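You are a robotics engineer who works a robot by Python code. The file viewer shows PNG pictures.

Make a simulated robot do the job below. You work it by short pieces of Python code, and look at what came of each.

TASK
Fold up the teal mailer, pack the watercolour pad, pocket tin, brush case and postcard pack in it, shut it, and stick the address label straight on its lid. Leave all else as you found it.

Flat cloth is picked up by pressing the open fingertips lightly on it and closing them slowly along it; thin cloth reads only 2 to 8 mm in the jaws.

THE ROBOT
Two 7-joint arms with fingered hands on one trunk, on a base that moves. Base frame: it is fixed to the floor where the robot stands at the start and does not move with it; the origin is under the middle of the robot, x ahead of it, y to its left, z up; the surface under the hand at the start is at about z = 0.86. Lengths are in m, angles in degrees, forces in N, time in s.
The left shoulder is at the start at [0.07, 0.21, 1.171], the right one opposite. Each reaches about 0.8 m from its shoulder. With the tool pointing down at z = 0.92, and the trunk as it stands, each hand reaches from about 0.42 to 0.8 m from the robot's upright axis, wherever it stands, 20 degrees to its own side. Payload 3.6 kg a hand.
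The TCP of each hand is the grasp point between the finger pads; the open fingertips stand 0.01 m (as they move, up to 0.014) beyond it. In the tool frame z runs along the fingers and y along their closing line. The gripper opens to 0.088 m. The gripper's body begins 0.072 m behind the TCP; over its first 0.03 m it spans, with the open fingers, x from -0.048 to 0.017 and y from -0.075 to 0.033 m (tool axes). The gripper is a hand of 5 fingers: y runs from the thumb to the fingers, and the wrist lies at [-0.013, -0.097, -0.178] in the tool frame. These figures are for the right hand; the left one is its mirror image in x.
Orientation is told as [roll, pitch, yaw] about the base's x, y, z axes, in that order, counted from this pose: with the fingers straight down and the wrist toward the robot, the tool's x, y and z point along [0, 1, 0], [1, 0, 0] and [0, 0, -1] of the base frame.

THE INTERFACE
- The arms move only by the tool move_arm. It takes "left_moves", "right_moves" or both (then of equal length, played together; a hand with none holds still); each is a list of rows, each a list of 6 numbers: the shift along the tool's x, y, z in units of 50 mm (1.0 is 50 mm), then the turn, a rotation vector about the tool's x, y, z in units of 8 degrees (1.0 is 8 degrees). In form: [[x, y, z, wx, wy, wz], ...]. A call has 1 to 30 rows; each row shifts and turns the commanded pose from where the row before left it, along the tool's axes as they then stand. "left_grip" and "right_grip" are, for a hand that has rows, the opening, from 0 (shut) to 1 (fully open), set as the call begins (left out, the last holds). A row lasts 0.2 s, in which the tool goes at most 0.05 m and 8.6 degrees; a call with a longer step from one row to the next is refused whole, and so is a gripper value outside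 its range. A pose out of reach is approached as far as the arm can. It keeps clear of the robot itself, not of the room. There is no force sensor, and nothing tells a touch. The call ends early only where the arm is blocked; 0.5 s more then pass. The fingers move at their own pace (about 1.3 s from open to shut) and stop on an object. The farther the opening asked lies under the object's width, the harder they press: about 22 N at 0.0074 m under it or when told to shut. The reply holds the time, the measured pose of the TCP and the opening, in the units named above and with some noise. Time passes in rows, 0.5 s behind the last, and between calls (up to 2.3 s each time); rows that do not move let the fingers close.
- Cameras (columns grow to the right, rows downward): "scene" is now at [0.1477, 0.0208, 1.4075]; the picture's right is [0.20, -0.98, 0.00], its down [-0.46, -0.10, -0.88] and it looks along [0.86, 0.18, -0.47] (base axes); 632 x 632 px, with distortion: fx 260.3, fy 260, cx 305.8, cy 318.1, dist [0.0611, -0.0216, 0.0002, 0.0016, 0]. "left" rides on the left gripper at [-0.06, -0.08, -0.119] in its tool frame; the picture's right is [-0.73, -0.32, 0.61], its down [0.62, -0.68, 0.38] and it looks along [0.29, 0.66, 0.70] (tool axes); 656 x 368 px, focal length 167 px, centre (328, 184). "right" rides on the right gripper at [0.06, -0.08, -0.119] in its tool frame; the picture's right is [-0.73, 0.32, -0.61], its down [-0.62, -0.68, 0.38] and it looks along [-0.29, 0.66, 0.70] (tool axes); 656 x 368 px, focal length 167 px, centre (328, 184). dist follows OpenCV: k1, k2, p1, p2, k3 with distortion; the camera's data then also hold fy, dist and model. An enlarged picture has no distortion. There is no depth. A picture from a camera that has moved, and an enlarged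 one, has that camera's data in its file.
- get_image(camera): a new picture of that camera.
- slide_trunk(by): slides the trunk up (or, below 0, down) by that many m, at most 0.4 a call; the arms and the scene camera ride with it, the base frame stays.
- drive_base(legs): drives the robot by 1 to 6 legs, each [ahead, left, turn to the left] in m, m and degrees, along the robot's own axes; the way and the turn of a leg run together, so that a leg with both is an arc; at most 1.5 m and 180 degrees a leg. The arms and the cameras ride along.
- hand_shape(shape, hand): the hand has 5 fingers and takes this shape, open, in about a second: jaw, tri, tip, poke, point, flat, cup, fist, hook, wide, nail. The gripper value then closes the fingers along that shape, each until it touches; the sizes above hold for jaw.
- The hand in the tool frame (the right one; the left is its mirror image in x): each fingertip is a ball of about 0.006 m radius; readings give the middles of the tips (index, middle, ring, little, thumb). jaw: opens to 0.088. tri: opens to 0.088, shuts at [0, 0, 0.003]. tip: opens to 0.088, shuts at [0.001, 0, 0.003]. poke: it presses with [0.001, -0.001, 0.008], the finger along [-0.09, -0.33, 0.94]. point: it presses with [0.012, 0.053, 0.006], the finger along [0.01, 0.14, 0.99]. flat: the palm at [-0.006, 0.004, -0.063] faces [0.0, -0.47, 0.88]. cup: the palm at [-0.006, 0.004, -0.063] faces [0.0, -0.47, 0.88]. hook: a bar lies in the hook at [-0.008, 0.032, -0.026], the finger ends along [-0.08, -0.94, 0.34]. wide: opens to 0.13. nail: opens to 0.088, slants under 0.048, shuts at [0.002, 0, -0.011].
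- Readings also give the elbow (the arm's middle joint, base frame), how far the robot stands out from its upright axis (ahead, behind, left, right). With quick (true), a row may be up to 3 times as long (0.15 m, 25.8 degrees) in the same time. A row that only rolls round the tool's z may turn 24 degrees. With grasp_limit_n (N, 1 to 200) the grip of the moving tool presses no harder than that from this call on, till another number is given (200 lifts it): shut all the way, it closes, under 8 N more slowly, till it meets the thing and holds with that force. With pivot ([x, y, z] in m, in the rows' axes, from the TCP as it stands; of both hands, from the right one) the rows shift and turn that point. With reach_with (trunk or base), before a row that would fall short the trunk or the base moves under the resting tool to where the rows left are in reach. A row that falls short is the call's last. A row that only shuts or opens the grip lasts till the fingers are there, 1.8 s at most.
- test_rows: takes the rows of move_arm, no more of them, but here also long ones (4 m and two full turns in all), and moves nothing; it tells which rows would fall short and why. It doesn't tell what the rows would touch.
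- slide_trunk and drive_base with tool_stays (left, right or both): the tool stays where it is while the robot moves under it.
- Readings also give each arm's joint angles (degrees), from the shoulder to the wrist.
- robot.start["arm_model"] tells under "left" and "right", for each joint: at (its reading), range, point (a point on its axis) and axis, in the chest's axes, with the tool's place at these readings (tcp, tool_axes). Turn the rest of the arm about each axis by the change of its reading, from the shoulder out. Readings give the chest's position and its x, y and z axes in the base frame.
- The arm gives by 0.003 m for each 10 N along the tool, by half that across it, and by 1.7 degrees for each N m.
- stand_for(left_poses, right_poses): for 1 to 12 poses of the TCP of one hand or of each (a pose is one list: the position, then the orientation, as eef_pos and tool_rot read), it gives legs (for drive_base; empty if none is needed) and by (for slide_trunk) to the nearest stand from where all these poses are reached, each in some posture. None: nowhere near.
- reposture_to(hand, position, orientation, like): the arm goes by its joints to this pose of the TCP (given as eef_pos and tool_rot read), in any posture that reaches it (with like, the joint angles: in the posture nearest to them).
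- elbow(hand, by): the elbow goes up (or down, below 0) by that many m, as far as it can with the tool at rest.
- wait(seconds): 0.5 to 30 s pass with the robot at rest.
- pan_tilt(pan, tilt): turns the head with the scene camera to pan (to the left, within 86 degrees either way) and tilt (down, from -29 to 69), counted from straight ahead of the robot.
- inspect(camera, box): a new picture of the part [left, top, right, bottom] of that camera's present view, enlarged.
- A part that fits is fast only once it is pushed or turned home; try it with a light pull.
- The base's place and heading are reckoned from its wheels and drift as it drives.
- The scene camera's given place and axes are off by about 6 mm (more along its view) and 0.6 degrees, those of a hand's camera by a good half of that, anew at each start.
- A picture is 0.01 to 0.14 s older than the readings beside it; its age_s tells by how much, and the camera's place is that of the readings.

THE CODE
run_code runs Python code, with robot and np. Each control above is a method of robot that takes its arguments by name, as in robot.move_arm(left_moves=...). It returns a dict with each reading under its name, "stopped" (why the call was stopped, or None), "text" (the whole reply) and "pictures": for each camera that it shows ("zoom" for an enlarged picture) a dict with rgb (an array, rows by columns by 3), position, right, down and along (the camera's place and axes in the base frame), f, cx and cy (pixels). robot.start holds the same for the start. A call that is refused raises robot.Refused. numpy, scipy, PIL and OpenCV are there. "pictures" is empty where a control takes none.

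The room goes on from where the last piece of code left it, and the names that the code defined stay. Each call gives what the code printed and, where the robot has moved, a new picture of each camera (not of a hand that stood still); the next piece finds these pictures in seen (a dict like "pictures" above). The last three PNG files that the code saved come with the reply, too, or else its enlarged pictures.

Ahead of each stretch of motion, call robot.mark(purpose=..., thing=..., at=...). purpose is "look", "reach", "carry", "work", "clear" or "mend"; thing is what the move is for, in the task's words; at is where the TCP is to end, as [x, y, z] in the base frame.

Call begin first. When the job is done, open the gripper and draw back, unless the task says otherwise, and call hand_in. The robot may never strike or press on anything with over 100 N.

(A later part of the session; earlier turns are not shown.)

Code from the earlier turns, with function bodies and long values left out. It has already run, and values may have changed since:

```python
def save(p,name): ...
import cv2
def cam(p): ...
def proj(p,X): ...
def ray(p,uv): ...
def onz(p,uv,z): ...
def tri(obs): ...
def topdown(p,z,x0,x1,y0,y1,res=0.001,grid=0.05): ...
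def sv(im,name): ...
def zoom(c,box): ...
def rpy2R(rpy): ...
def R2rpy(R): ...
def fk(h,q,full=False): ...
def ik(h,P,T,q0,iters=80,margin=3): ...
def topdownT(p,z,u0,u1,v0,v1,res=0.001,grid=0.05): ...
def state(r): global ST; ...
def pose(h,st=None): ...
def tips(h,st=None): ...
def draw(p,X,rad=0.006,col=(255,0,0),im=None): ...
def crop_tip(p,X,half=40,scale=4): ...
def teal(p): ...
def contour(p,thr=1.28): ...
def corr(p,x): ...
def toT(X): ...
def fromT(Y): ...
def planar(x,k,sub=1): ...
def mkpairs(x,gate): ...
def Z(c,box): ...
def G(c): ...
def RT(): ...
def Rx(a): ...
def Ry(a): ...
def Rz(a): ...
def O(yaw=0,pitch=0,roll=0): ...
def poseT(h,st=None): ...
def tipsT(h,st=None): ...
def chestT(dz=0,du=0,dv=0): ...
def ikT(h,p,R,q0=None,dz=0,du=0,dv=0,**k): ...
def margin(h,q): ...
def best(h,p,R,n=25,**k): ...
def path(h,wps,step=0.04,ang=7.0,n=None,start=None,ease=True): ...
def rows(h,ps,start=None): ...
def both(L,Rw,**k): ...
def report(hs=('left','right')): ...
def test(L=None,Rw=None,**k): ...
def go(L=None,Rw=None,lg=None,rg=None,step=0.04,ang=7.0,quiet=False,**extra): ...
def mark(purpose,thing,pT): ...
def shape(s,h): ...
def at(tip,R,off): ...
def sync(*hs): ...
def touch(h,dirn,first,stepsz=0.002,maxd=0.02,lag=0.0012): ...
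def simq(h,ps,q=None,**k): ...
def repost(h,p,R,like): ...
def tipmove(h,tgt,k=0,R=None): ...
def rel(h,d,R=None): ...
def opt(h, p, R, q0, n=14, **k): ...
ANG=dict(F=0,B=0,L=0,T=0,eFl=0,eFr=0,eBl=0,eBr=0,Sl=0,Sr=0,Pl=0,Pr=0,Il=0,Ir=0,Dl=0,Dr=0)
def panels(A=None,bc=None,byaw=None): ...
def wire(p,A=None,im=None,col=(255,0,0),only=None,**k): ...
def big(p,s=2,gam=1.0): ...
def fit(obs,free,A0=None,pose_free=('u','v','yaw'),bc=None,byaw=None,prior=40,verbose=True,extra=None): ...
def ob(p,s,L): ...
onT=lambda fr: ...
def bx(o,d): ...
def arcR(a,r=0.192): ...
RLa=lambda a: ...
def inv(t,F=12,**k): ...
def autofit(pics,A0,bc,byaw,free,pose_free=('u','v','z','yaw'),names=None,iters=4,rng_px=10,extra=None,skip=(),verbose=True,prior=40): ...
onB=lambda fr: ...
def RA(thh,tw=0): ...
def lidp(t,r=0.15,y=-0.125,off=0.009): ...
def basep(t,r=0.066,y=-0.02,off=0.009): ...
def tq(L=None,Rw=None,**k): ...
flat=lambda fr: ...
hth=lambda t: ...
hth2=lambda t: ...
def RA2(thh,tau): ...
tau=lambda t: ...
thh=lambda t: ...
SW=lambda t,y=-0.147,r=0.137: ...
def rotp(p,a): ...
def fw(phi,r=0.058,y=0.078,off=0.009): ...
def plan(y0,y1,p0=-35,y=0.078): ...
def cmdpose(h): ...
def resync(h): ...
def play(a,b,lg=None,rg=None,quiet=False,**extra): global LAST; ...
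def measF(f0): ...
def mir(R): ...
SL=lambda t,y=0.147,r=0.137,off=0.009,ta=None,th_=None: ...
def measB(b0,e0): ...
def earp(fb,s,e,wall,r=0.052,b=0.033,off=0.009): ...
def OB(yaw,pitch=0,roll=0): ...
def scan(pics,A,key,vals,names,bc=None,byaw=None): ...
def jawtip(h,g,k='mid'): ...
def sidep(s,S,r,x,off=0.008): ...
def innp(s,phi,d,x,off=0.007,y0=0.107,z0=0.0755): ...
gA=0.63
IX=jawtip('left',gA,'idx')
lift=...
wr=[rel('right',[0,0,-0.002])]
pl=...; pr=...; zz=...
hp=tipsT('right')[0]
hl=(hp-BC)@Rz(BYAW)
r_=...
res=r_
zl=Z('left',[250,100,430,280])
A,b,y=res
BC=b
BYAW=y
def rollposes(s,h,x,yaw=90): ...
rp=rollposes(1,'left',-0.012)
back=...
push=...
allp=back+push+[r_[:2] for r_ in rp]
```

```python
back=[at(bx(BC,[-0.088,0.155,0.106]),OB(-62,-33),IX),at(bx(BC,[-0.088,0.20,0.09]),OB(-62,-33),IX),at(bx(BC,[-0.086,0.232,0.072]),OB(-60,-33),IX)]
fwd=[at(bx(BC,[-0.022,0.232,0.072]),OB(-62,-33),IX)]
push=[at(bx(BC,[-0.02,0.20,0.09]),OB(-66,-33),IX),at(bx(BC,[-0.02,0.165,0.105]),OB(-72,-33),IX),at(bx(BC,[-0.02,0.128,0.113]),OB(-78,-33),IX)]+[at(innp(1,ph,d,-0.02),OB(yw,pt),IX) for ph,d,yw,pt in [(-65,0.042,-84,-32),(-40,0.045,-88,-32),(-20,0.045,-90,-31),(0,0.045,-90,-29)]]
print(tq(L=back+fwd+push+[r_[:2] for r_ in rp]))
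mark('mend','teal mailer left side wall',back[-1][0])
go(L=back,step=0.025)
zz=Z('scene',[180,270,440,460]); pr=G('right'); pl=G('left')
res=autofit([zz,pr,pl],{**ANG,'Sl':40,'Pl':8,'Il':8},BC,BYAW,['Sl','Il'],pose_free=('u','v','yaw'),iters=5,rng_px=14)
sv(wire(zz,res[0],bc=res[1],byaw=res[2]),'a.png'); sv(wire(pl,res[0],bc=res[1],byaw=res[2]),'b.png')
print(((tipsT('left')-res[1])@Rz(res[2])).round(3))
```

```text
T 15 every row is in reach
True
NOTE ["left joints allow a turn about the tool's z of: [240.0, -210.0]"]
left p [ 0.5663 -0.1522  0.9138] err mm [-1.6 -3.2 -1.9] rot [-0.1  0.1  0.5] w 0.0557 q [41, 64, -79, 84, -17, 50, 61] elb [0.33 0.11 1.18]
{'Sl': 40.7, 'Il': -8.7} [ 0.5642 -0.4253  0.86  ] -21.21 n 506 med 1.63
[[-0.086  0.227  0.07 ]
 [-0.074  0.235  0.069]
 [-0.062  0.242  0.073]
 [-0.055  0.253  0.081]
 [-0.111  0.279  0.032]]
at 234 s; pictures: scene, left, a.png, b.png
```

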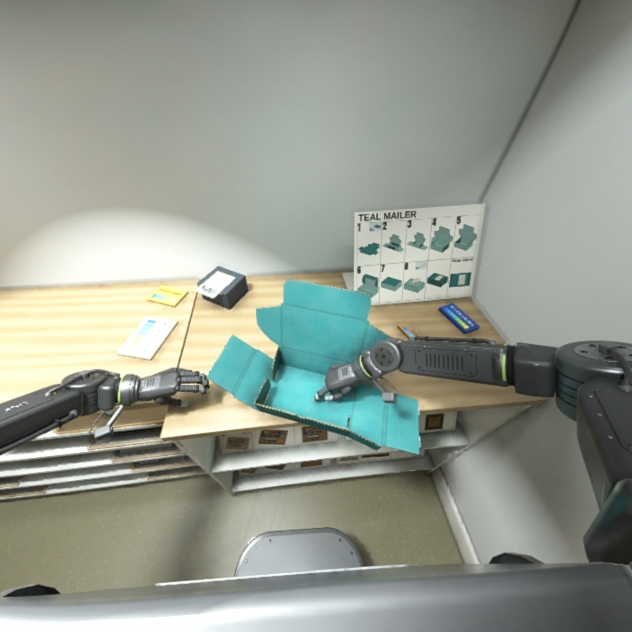

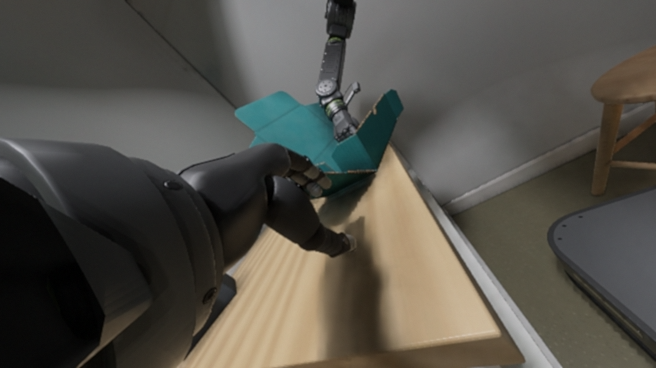

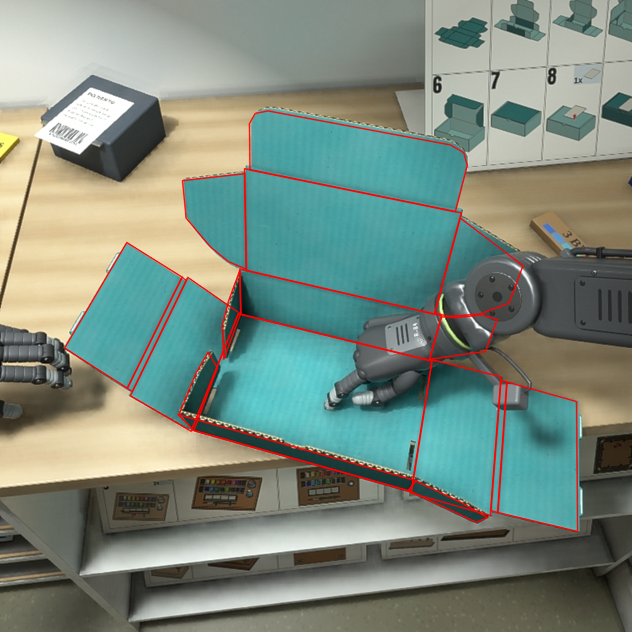

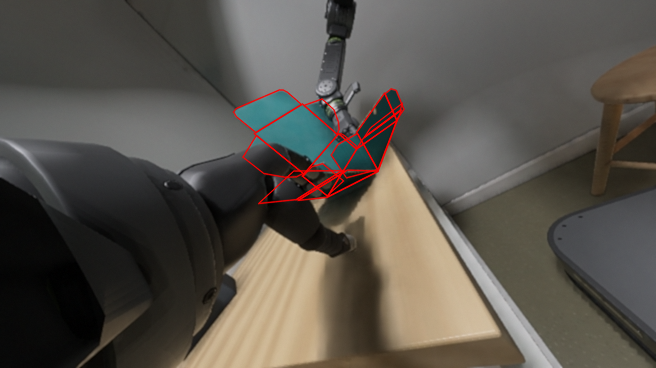

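```python
A,b,y=res; ANG.update(A); BC=b; BYAW=y; ANG['Pl']=0; ANG['Il']=0
fwd=[at(bx(BC,[-0.075,0.238,0.058]),OB(-60,-36),IX),at(bx(BC,[-0.024,0.236,0.057]),OB(-62,-36),IX)]
push=[at(bx(BC,[-0.022,0.203,0.078]),OB(-68,-37),IX),at(bx(BC,[-0.021,0.167,0.100]),OB(-74,-37),IX),at(bx(BC,[-0.02,0.128,0.113]),OB(-80,-35),IX),at(innp(1,-65,0.044,-0.02),OB(-85,-33),IX),at(innp(1,-45,0.045,-0.02),OB(-88,-32),IX)]
if tq(L=fwd+push,step=0.022):
    mark('work','teal mailer left side wall',push[-1][0])
    go(L=fwd+push,step=0.022)
    zz=Z('scene',[180,270,440,460]); pr=G('right'); pl=G('left')
    res=autofit([zz,pr],{**ANG,'Sl':92,'Pl':22,'Il':22},BC,BYAW,['Sl','Il','F','B'],pose_free=('u','v','yaw'),iters=5,rng_px=14)
    sv(wire(zz,res[0],bc=res[1],byaw=res[2]),'a.png'); zr=Z('right',[300,20,500,200]); sv(wire(zr,res[0],bc=res[1],byaw=res[2]),'b.png');save(zr,'c.png')
    print(((tipsT('left')-res[1])@Rz(res[2])).round(3))
```

```text
T 13 every row is in reach
NOTE ["left joints allow a turn about the tool's z of: [30.0, -260.0]"]
left p [ 0.589  -0.316   0.9564] err mm [-0.1  0.7 -0.1] rot [-0.   0.3  0.3] w 0.0563 q [60, 38, -87, 73, -32, 62, 76] elb [0.44 0.   1.17]
{'Sl': 91.8, 'Il': 30.9, 'F': 77.9, 'B': 81.5} [ 0.5637 -0.4264  0.86  ] -21.44 n 346 med 0.84
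[[-0.02   0.081  0.112]
 [-0.006  0.082  0.112]
 [ 0.008  0.084  0.115]
 [ 0.02   0.09   0.123]
 [-0.018  0.14   0.075]]
at 238 s; pictures: scene, right, left, a.png, b.png, c.png
```

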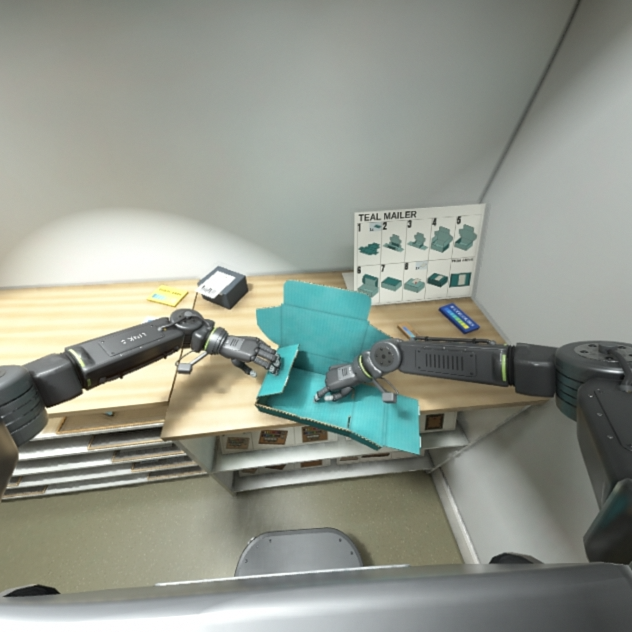

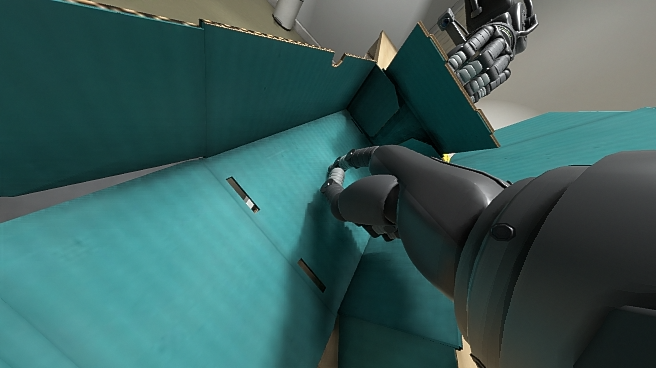

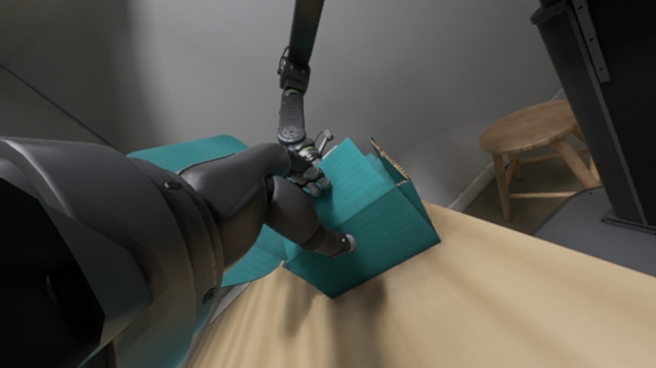

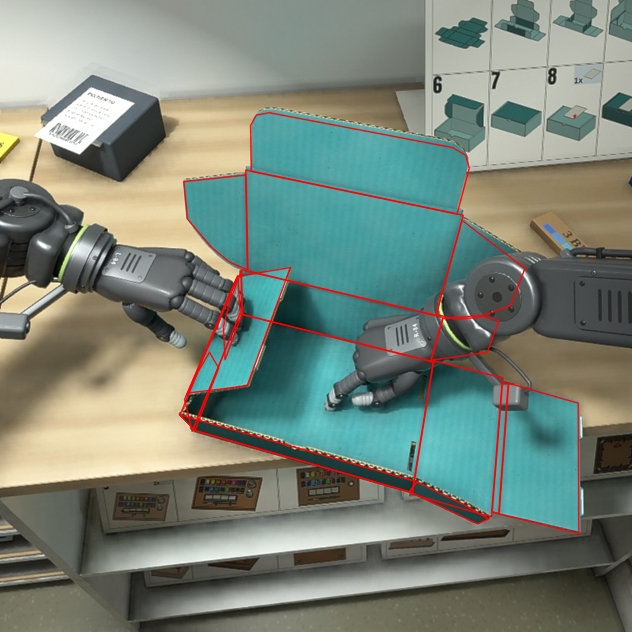

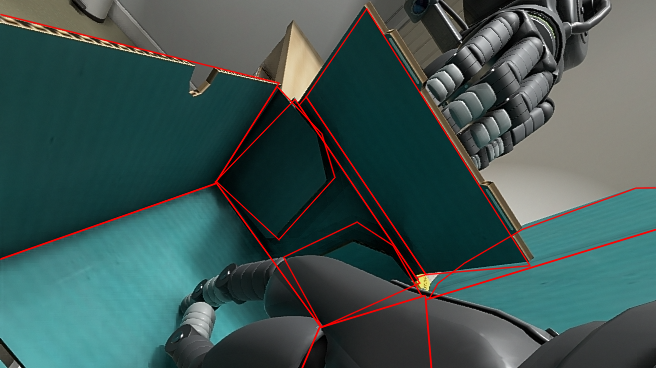

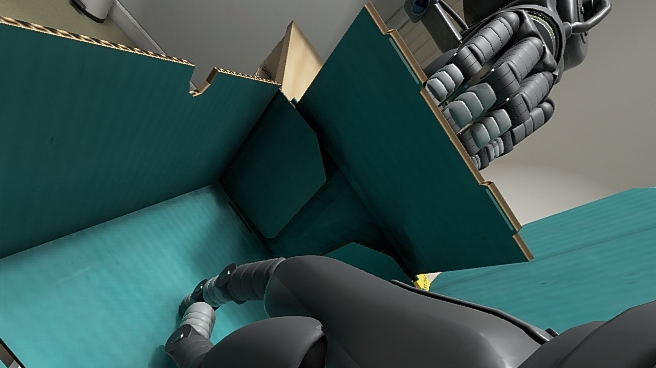

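```python
A,b,y=res; ANG.update(A); BC=b; BYAW=y
zr=Z('right',[340,50,460,150])
im=big(zr,2,0.55)
for e in (90,100,110,120):
    for n in ('eBl','eFl'):
        Pn=panels({n:e})[0][n]
        for uv in proj(zr,Pn[1:4]@RT().T): cv2.circle(im,tuple((uv*2).astype(int)),3,{90:(255,0,0),100:(255,255,0),110:(0,255,0),120:(255,0,255)}[e],-1)
sv(im,'a.png')
zs=Z('scene',[240,325,320,425]); sv(big(zs,1,0.6),'b.png')
```

```text
at 238 s; pictures: a.png, b.png
```

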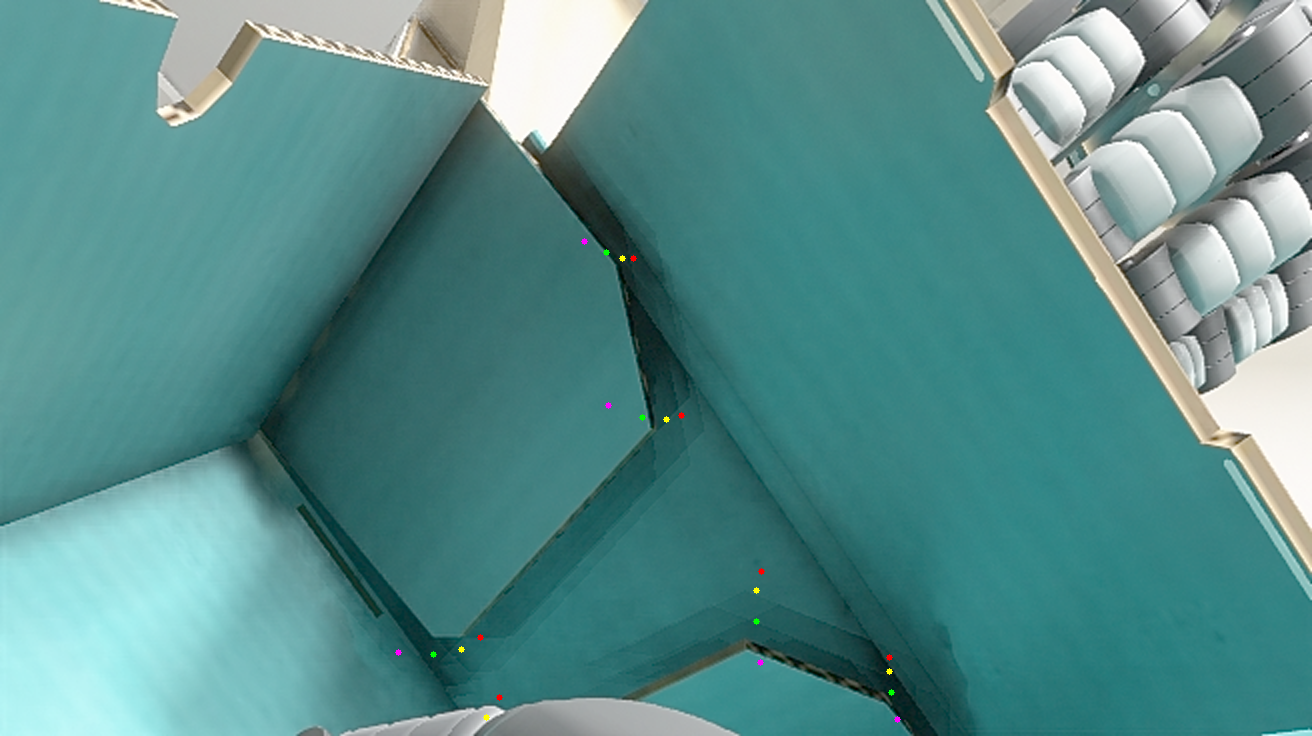

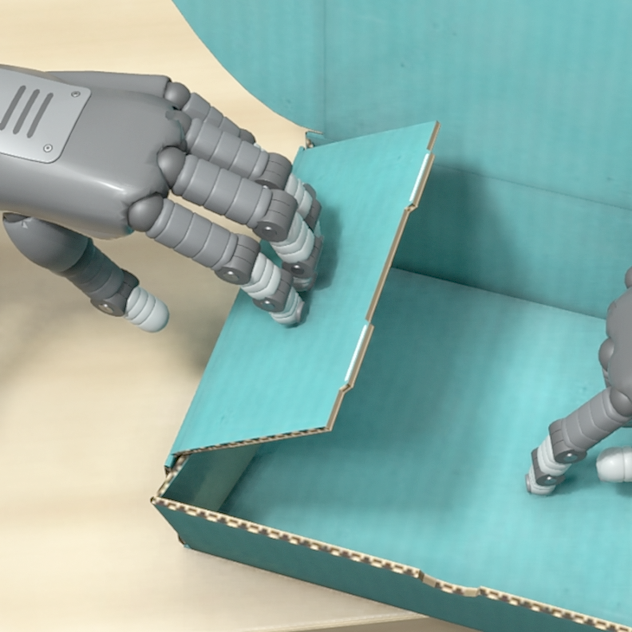

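```python
def rollposes(s,x,lst,yaw=90,yth=0.1225):
    out=[]
    for ph,d,zt in lst:
        f=(innp(s,ph,d,x)-BC)@Rz(BYAW); th=np.array([x,s*yth,zt]); dv=f-th; dist=np.hypot(dv[1],dv[2]); pt=-np.degrees(np.arctan2(dv[2],abs(dv[1])))
        g=(dist-0.012)/0.088; R=OB(-s*yaw,pt); out.append((bx(BC,(f+th)/2)-R@[0,0,0.003],R,g,pt))
    return out
rp=rollposes(1,-0.014,[(0,0.045,0.052),(18,0.048,0.045),(33,0.051,0.040)])
for p,R,g,pt in rp: print(p.round(3),round(g,2),round(pt))
w=[at(innp(1,-22,0.045,-0.019),OB(-90,-30),IX)]+[r_[:2] for r_ in rp]
if tq(L=w,step=0.012):
    go(L=w,lg=0.60,step=0.012)
    zz=Z('scene',[180,270,440,460]); pr=G('right'); pl=G('left')
    res=autofit([zz,pr],{**ANG,'Sl':90,'Pl':60,'Il':62,'F':85,'B':85},BC,BYAW,['Sl','Il','F','B'],pose_free=('u','v','yaw'),iters=5,rng_px=14)
    zs=Z('scene',[240,325,320,425]); sv(big(zs,1,0.6),'a.png'); zr=Z('right',[300,20,500,200]); sv(wire(zr,res[0],bc=res[1],byaw=res[2]),'b.png');sv(big(zr,1,0.55),'c.png')
    print(((tipsT('left')-res[1])@Rz(res[2])).round(3)); print(np.array(ST['left_fingertips']))
```

```text
[ 0.585 -0.334  0.93 ] 0.63 -27
[ 0.584 -0.336  0.919] 0.63 -19
[ 0.584 -0.336  0.91 ] 0.59 -12
  T 6 every row is in reach
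NOTE ["left joints allow a turn about the tool's z of: [260.0, -50.0]"]
left p [ 0.5847 -0.3354  0.9098] err mm [0.4 0.1 0.1] rot [-0.2 -0.   0.4] w 0.053 q [67, 32, -99, 77, -49, 51, 89] elb [ 0.46 -0.02  1.19]
{'Sl': 86.4, 'Il': 76.4, 'F': 81.9, 'B': 81.8} [ 0.5633 -0.4265  0.86  ] -21.42 n 292 med 0.74
[[-0.018  0.06   0.054]
 [-0.004  0.059  0.054]
 [ 0.009  0.06   0.058]
 [ 0.022  0.062  0.068]
 [-0.014  0.124  0.039]]
[[-0.0047  0.033   0.003 ]
 [ 0.0088  0.0337  0.0036]
 [ 0.0226  0.0334 -0.0006]
 [ 0.0354  0.0337 -0.0106]
 [-0.0006 -0.0329  0.0033]]
at 239 s; pictures: scene, right, left, a.png, b.png, c.png
```

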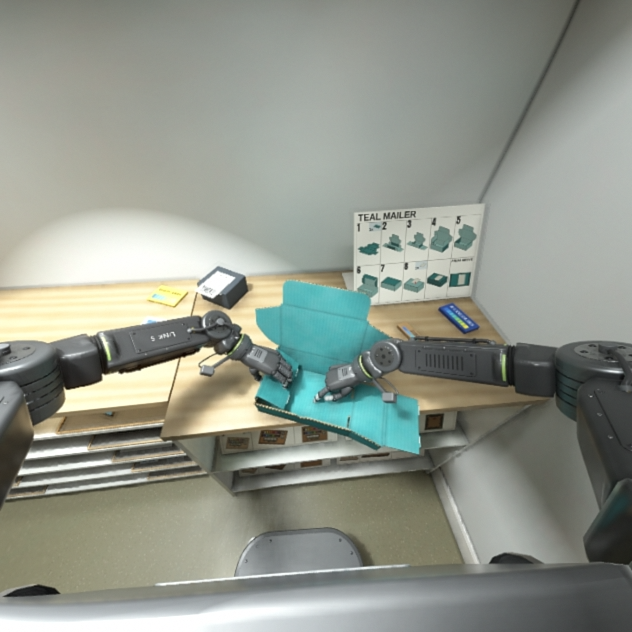

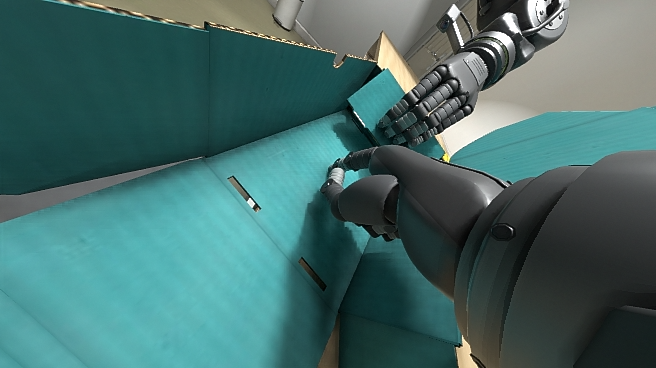

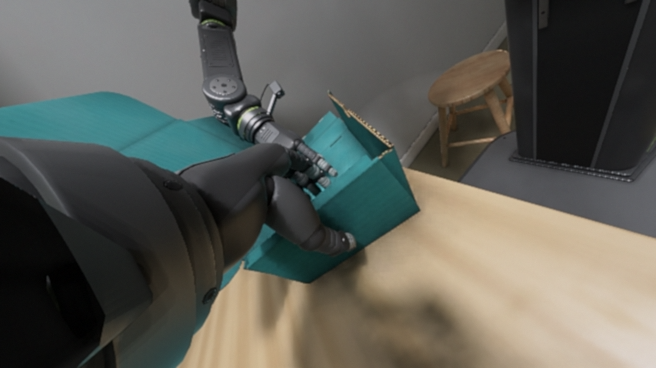

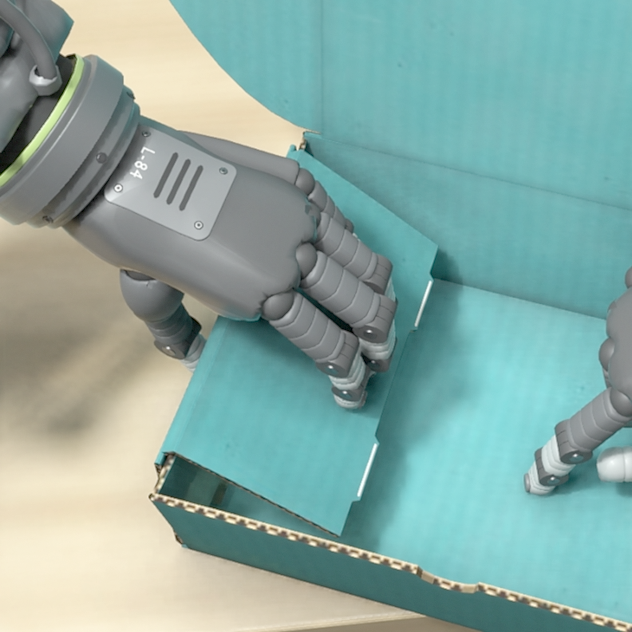

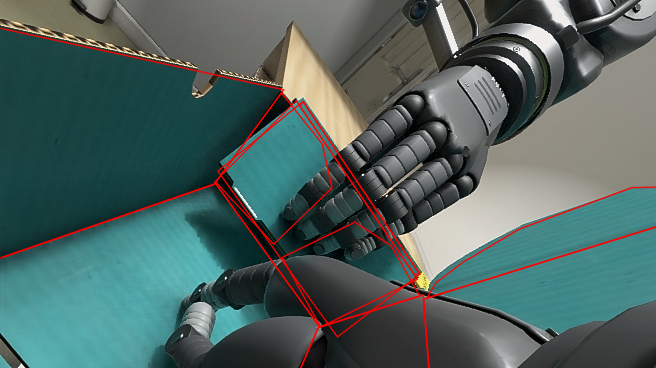

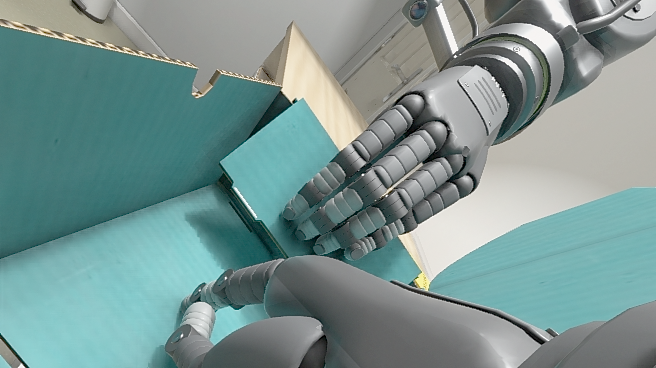

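```python
A,b,y=res; BC=b; BYAW=y
rp=rollposes(1,-0.014,[(55,0.053,0.031),(70,0.054,0.026),(81,0.054,0.023),(90,0.054,0.0215)])
for p,R,g,pt in rp: print(p.round(3),round(g,2),round(pt))
if tq(L=[r_[:2] for r_ in rp],step=0.008):
    go(L=[rp[0][:2]],lg=rp[0][2]+0.03,step=0.008,ang=5,quiet=True)
    print(((tipsT('left')-BC)@Rz(BYAW)).round(3))
    go(L=[rp[1][:2]],lg=rp[1][2]+0.01,step=0.008,ang=5)
    print(((tipsT('left')-BC)@Rz(BYAW)).round(3))
    zs=Z('scene',[240,325,320,425]); sv(big(zs,1,0.6),'a.png'); zr=Z('right',[320,60,460,180]);sv(big(zr,1,0.55),'c.png')
```

```text
[ 0.586 -0.331  0.897] 0.45 -6
[ 0.588 -0.326  0.89 ] 0.32 -2
[ 0.589 -0.322  0.886] 0.21 0
[ 0.591 -0.318  0.884] 0.12 0
  T 6 every row is in reach
NOTE ["left joints allow a turn about the tool's z of: [270.0, -40.0]"]
[[-0.02   0.065  0.038]
 [-0.005  0.066  0.039]
 [ 0.009  0.067  0.042]
 [ 0.022  0.072  0.05 ]
 [-0.015  0.122  0.034]]
NOTE ["left joints allow a turn about the tool's z of: [90.0, -40.0]"]
left p [ 0.5866 -0.3308  0.8972] err mm [-1.1 -4.6  7.6] rot [-0.8  0.1  0.1] w 0.043 q [73, 30, -108, 80, -55, 46, 98] elb [ 0.47 -0.04  1.21]
[[-0.018  0.067  0.035]
 [-0.004  0.066  0.036]
 [ 0.01   0.068  0.039]
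 [ 0.023  0.073  0.047]
 [-0.013  0.122  0.034]]
at 242 s; pictures: scene, left, a.png, c.png
```

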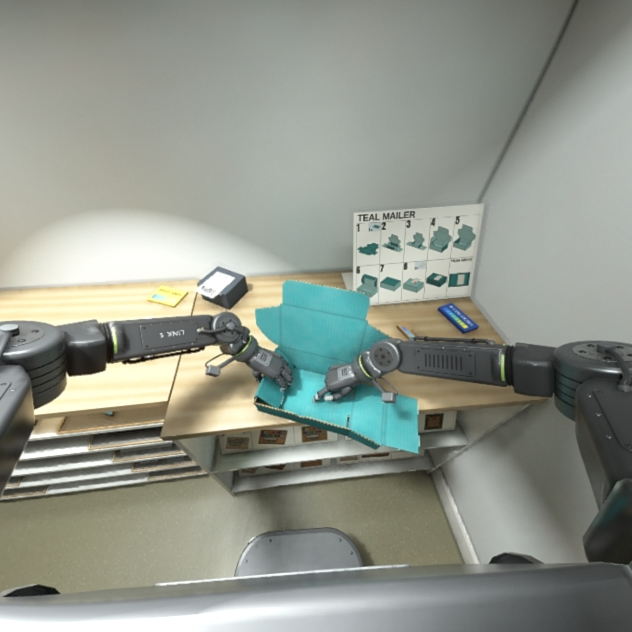

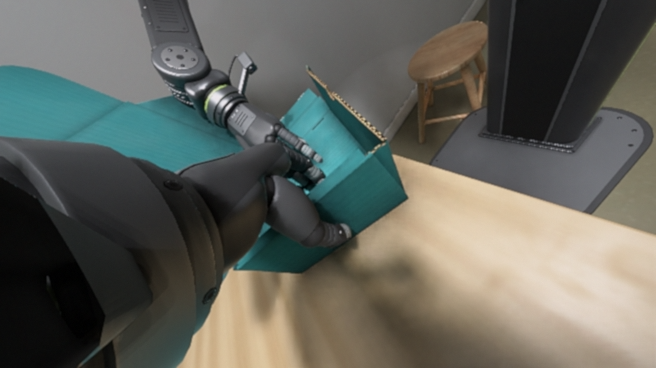

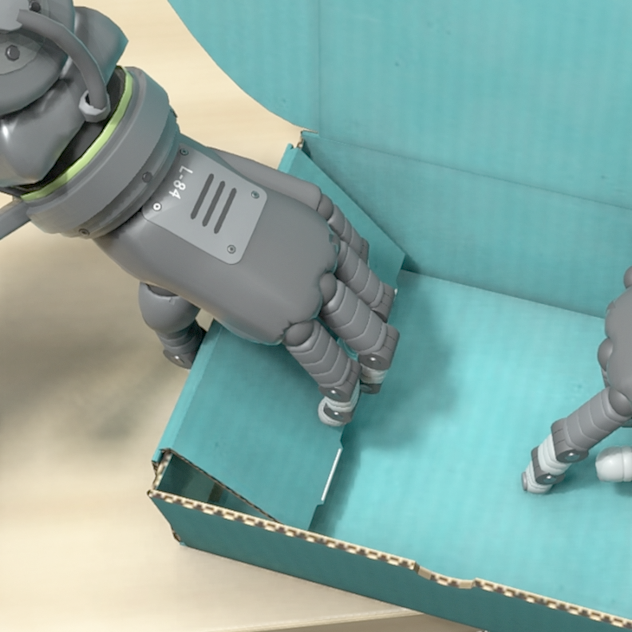

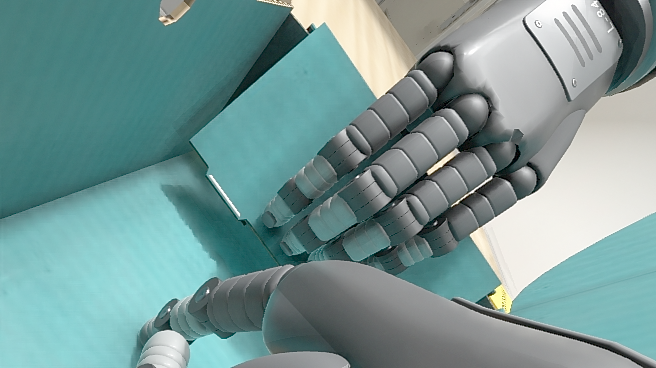

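```python
zs=Z('scene',[250,370,300,420]); sv(big(zs,1,0.55),'a.png')
zl=Z('left',[240,110,430,290]); sv(big(zl,2,0.55),'b.png')
zr=Z('right',[335,55,455,175]); sv(big(zr,2,0.5),'c.png')
print(np.array(ST['left_fingertips'])); report()
```

```text
[[-0.0051  0.0301  0.0038]
 [ 0.0092  0.0311  0.0028]
 [ 0.0231  0.0294  0.    ]
 [ 0.0363  0.0251 -0.009 ]
 [ 0.0001 -0.0243  0.0024]]
left p [ 0.5866 -0.3308  0.8972] err mm [-1.1 -4.6  7.6] rot [-0.8  0.1  0.1] w 0.043 q [73, 30, -108, 80, -55, 46, 98] elb [ 0.47 -0.04  1.21]
right p [ 0.5531 -0.4921  0.8645] err mm [1.7 2.7 7. ] rot [ 1.8 -0.3 -0.5] w 0.0 q [65, 45, -105, 93, 106, -31, -59] elb [ 0.39 -0.77  1.2 ]
at 242 s; pictures: a.png, b.png, c.png
```

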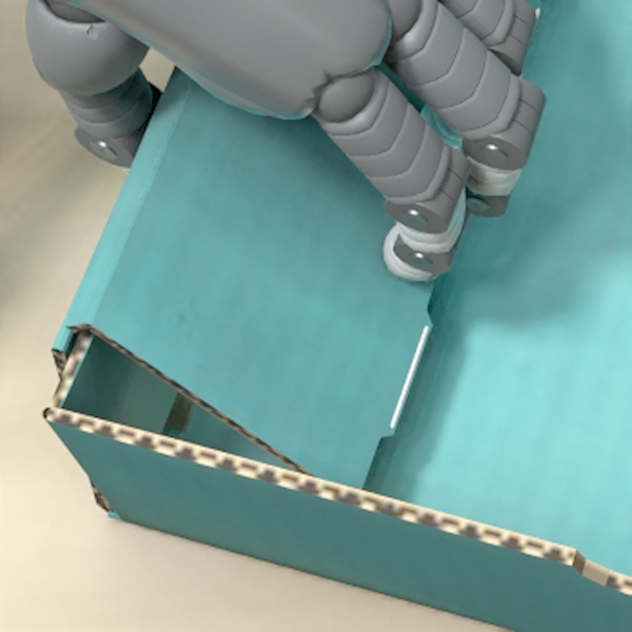

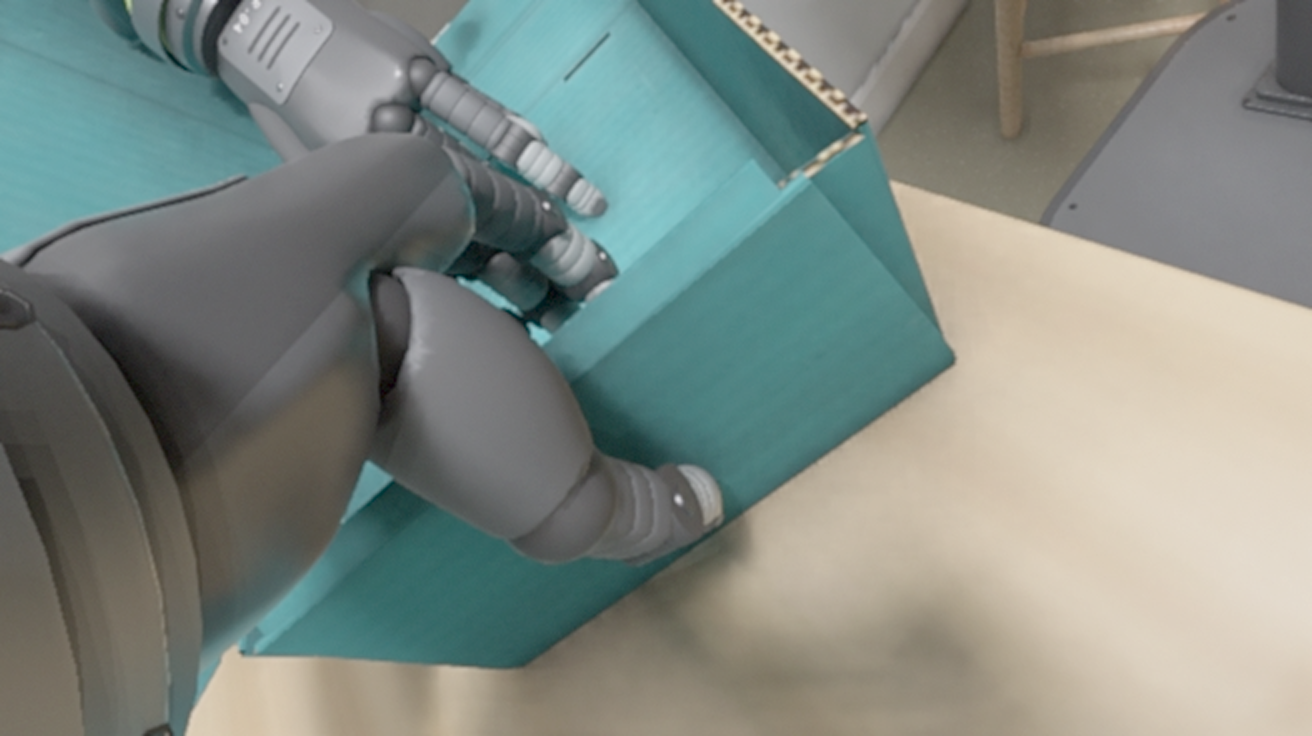

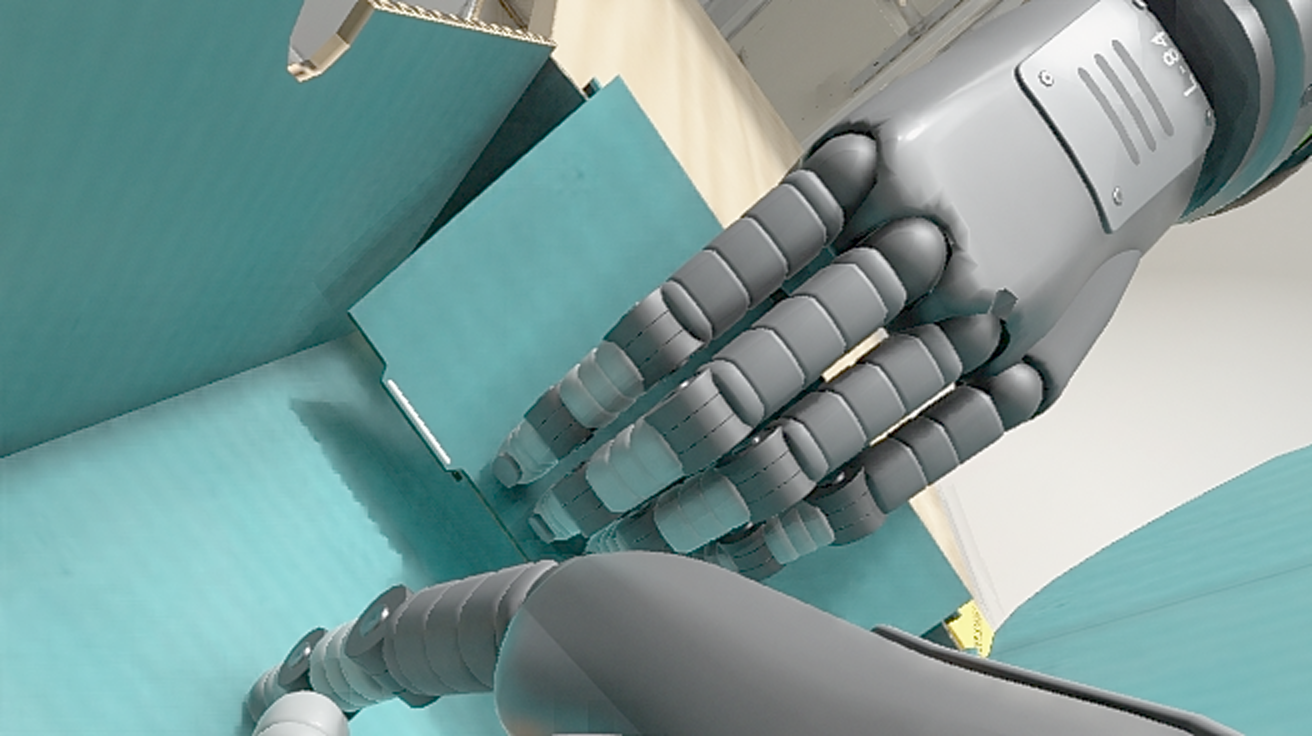

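```python
R=OB(-90,-18); p=bx(BC,[-0.014,0.1035,0.041])-R@[0,0,0.003]
w=[(p,R)]
mark('mend','teal mailer left inner panel',p)
if tq(L=w,step=0.006,ang=5):
    go(L=w,step=0.006,ang=5)
    print(((tipsT('left')-BC)@Rz(BYAW)).round(3)); print(np.array(ST['left_fingertips']))
    zs=Z('scene',[240,325,320,425]); sv(big(zs,1,0.6),'a.png'); zl=Z('left',[240,110,430,290]); sv(big(zl,1,0.55),'b.png'); zr=Z('right',[320,60,460,180]);sv(big(zr,1,0.55),'c.png')
```

```text
T 5 every row is in reach
NOTE ["left joints allow a turn about the tool's z of: [360.0, -250.0]"]
left p [ 0.5865 -0.3251  0.9028] err mm [-1.9 -1.  -1.1] rot [0.  0.1 0.3] w 0.0371 q [64, 33, -97, 72, -42, 55, 81] elb [ 0.45 -0.02  1.18]
[[-0.02   0.078  0.049]
 [-0.006  0.077  0.048]
 [ 0.008  0.077  0.051]
 [ 0.021  0.085  0.06 ]
 [-0.017  0.122  0.034]]
[[-0.0045  0.0258  0.002 ]
 [ 0.0092  0.0265  0.0031]
 [ 0.0232  0.0277  0.0002]
 [ 0.0363  0.0223 -0.0106]
 [-0.0012 -0.0205  0.0022]]
at 244 s; pictures: scene, right, left, a.png, b.png, c.png
```

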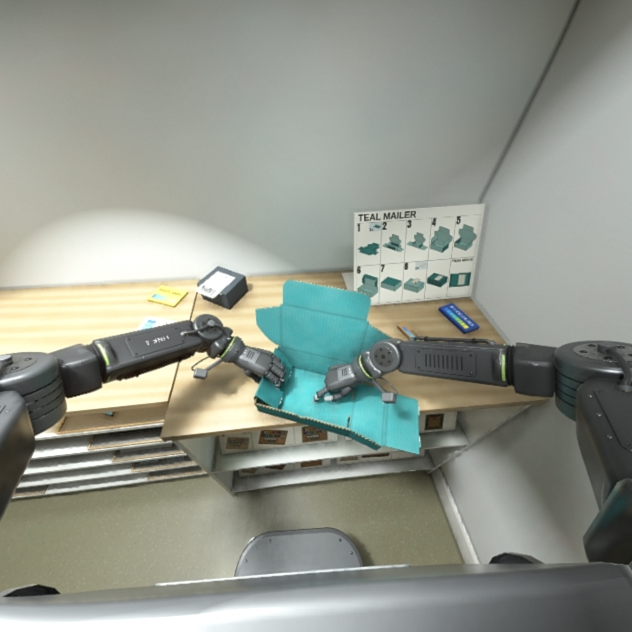

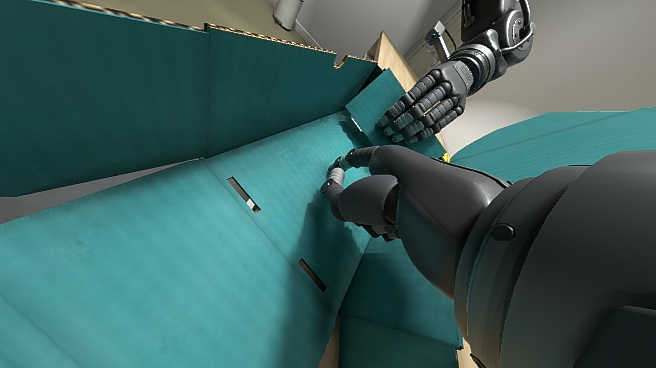

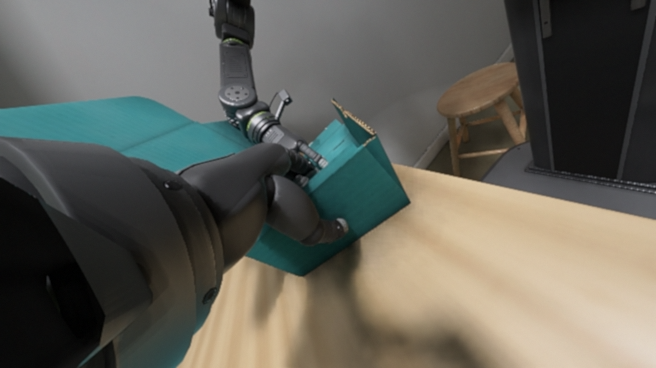

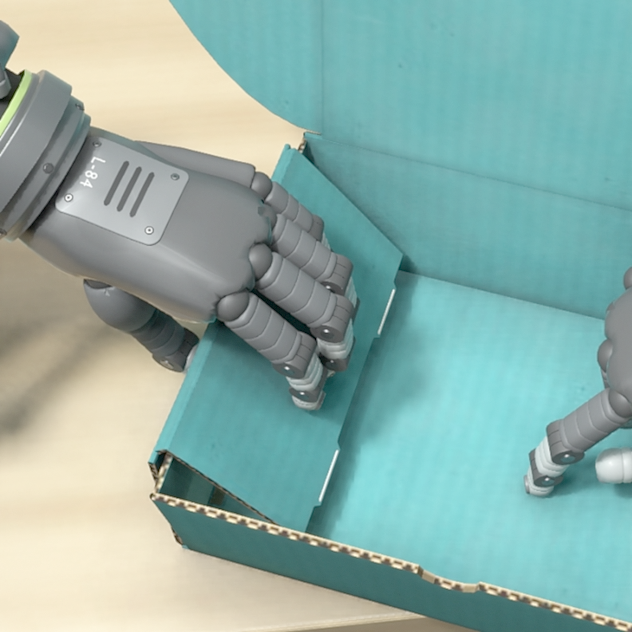

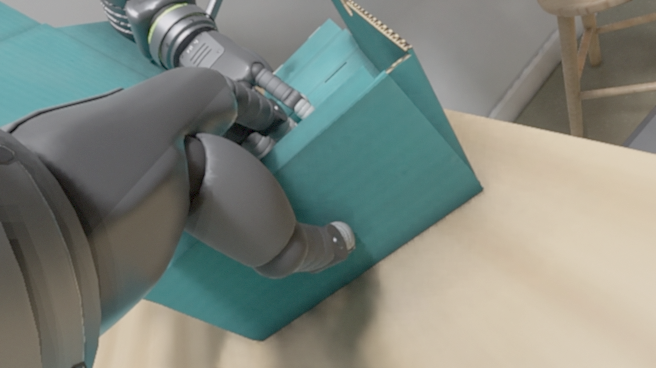

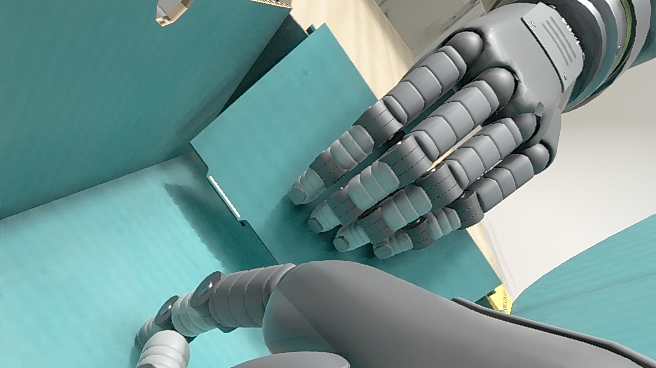

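```python
R=OB(-90,-16); p=bx(BC,[-0.013,0.106,0.038])-R@[0,0,0.003]
w=[(p,R),(p,R),(p,R)]
mark('work','teal mailer left inner panel',p)
a=[(p,R)]*3
play(a,None,lg=0.12)
print(((tipsT('left')-BC)@Rz(BYAW)).round(3)); print(np.array(ST['left_fingertips']))
zs=Z('scene',[240,325,320,425]); sv(big(zs,1,0.6),'a.png'); zl=Z('left',[240,110,430,290]); sv(big(zl,1,0.55),'b.png'); zr=Z('right',[320,60,460,180]);sv(big(zr,1,0.55),'c.png')
```

```text
NOTE ["left joints allow a turn about the tool's z of: [260.0, -250.0]"]
left p [ 0.5877 -0.3235  0.9017] err mm [-2.5 -1.2  0.8] rot [-0.2 -0.1  0.2] w 0.0292 q [65, 32, -98, 72, -43, 54, 82] elb [ 0.46 -0.02  1.18]
[[-0.02   0.082  0.045]
 [-0.004  0.082  0.045]
 [ 0.008  0.083  0.049]
 [ 0.021  0.089  0.057]
 [-0.016  0.12   0.035]]
[[-0.0049  0.0226  0.0031]
 [ 0.0105  0.0233  0.0029]
 [ 0.0231  0.0234 -0.0006]
 [ 0.0355  0.0199 -0.01  ]
 [-0.0007 -0.0159  0.0019]]
at 245 s; pictures: scene, left, a.png, b.png, c.png
```

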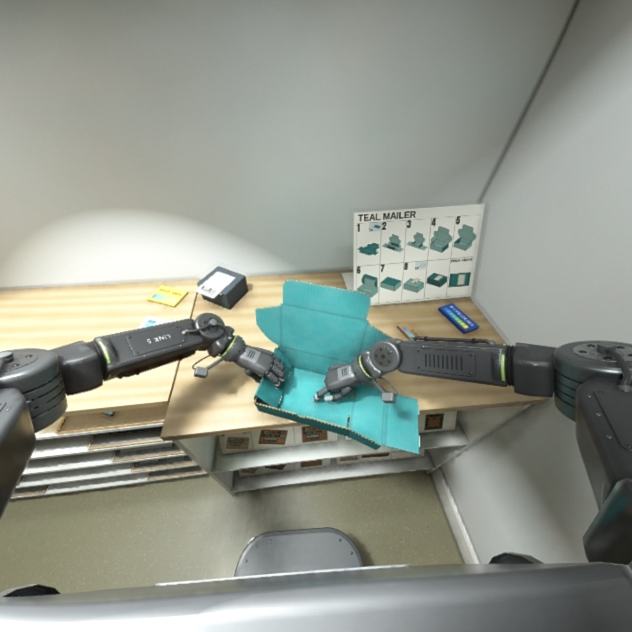

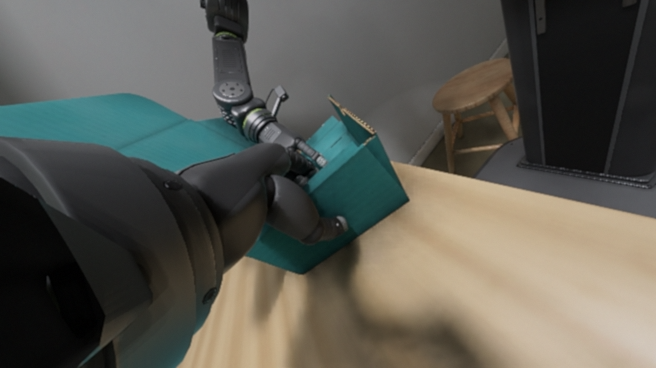

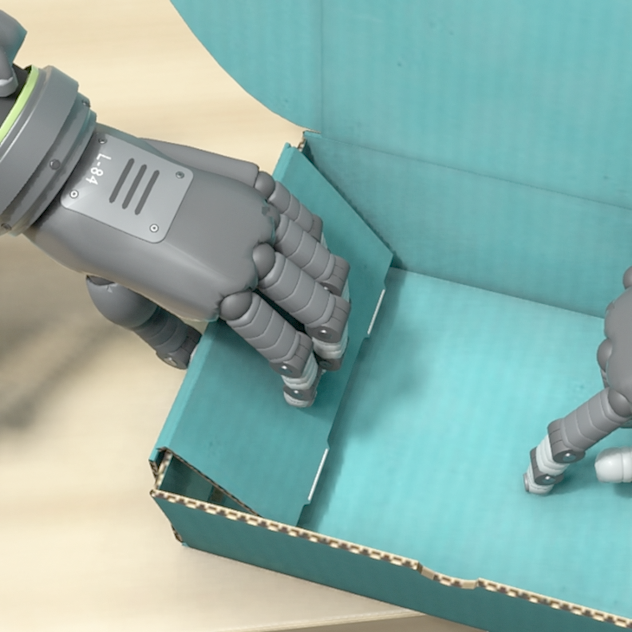

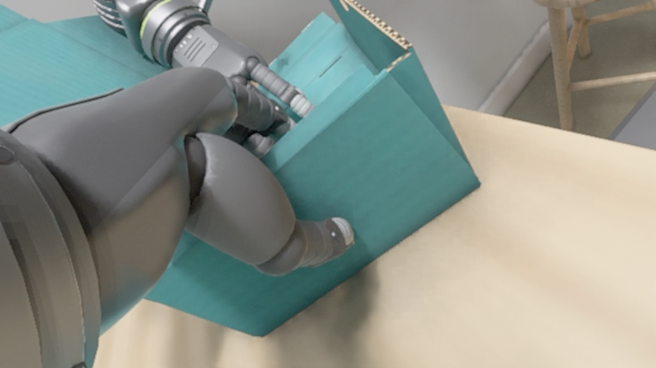

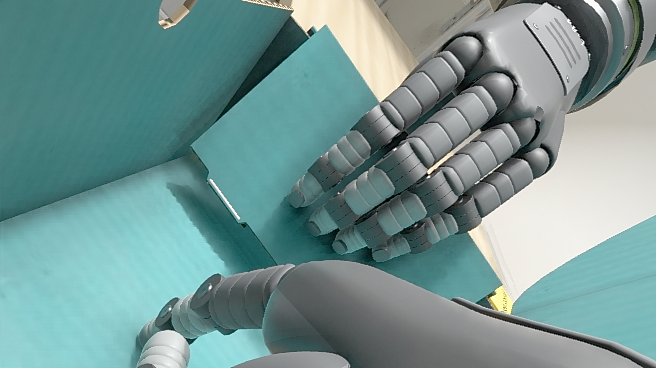

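```python
R=OB(-90,-13); p=bx(BC,[-0.013,0.110,0.035])-R@[0,0,0.003]
play([(p,R)]*3,None,lg=0.0)
print(((tipsT('left')-BC)@Rz(BYAW)).round(3)); print(np.array(ST['left_fingertips']))
zs=Z('scene',[240,325,320,425]); sv(big(zs,1,0.6),'a.png'); zl=Z('left',[240,110,430,290]); sv(big(zl,1,0.55),'b.png')
```

```text
NOTE ["left joints allow a turn about the tool's z of: [260.0, -60.0]"]
left p [ 0.5872 -0.3226  0.9014] err mm [-4.4 -3.9  3.5] rot [-0.7  0.2  0.1] w 0.0279 q [66, 32, -99, 73, -45, 53, 84] elb [ 0.46 -0.02  1.18]
[[-0.021  0.081  0.044]
 [-0.006  0.081  0.044]
 [ 0.007  0.083  0.048]
 [ 0.019  0.088  0.056]
 [-0.016  0.121  0.036]]
[[-0.0052  0.0244  0.0029]
 [ 0.0094  0.0241  0.0032]
 [ 0.0231  0.0234 -0.0006]
 [ 0.0348  0.0203 -0.0105]
 [-0.0005 -0.0164  0.0017]]
at 246 s; pictures: scene, a.png, b.png
```

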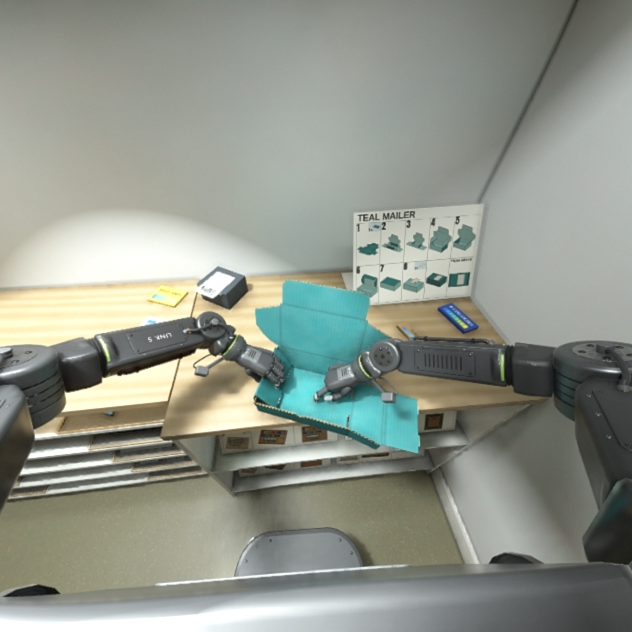

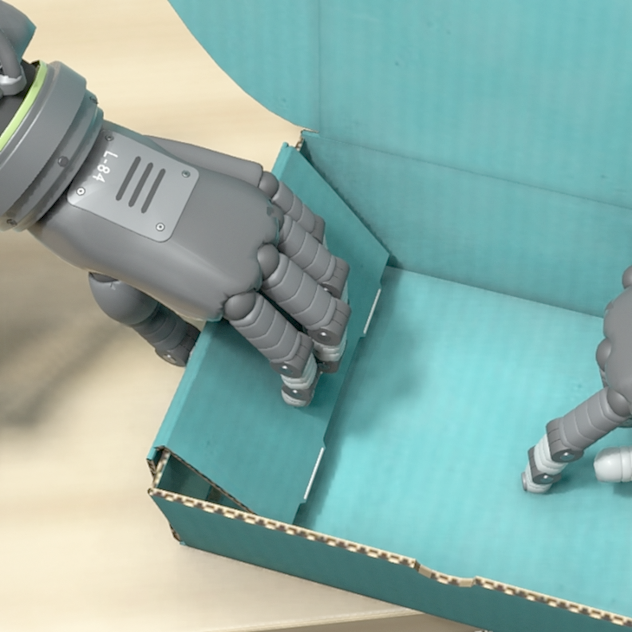

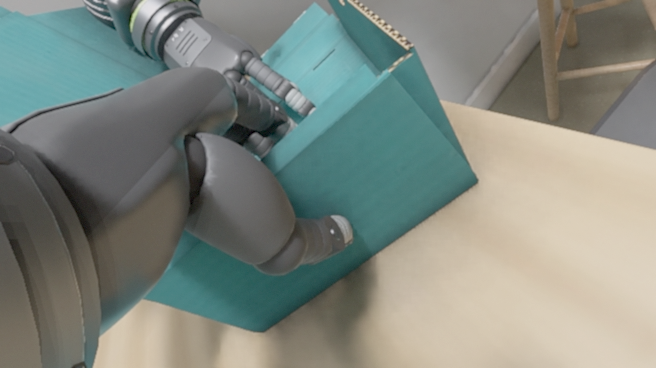

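```python
z1=Z('scene',[266,335,296,365]); sv(big(z1,1,0.5),'a.png')
z2=Z('scene',[252,372,282,402]); sv(big(z2,1,0.5),'b.png')
zr=Z('right',[405,130,465,180]); z3=Z('right',[355,50,415,100]); sv(np.vstack([big(zr,1,0.45),big(z3,1,0.45)]),'c.png')
```

```text
at 246 s; pictures: a.png, b.png, c.png
```

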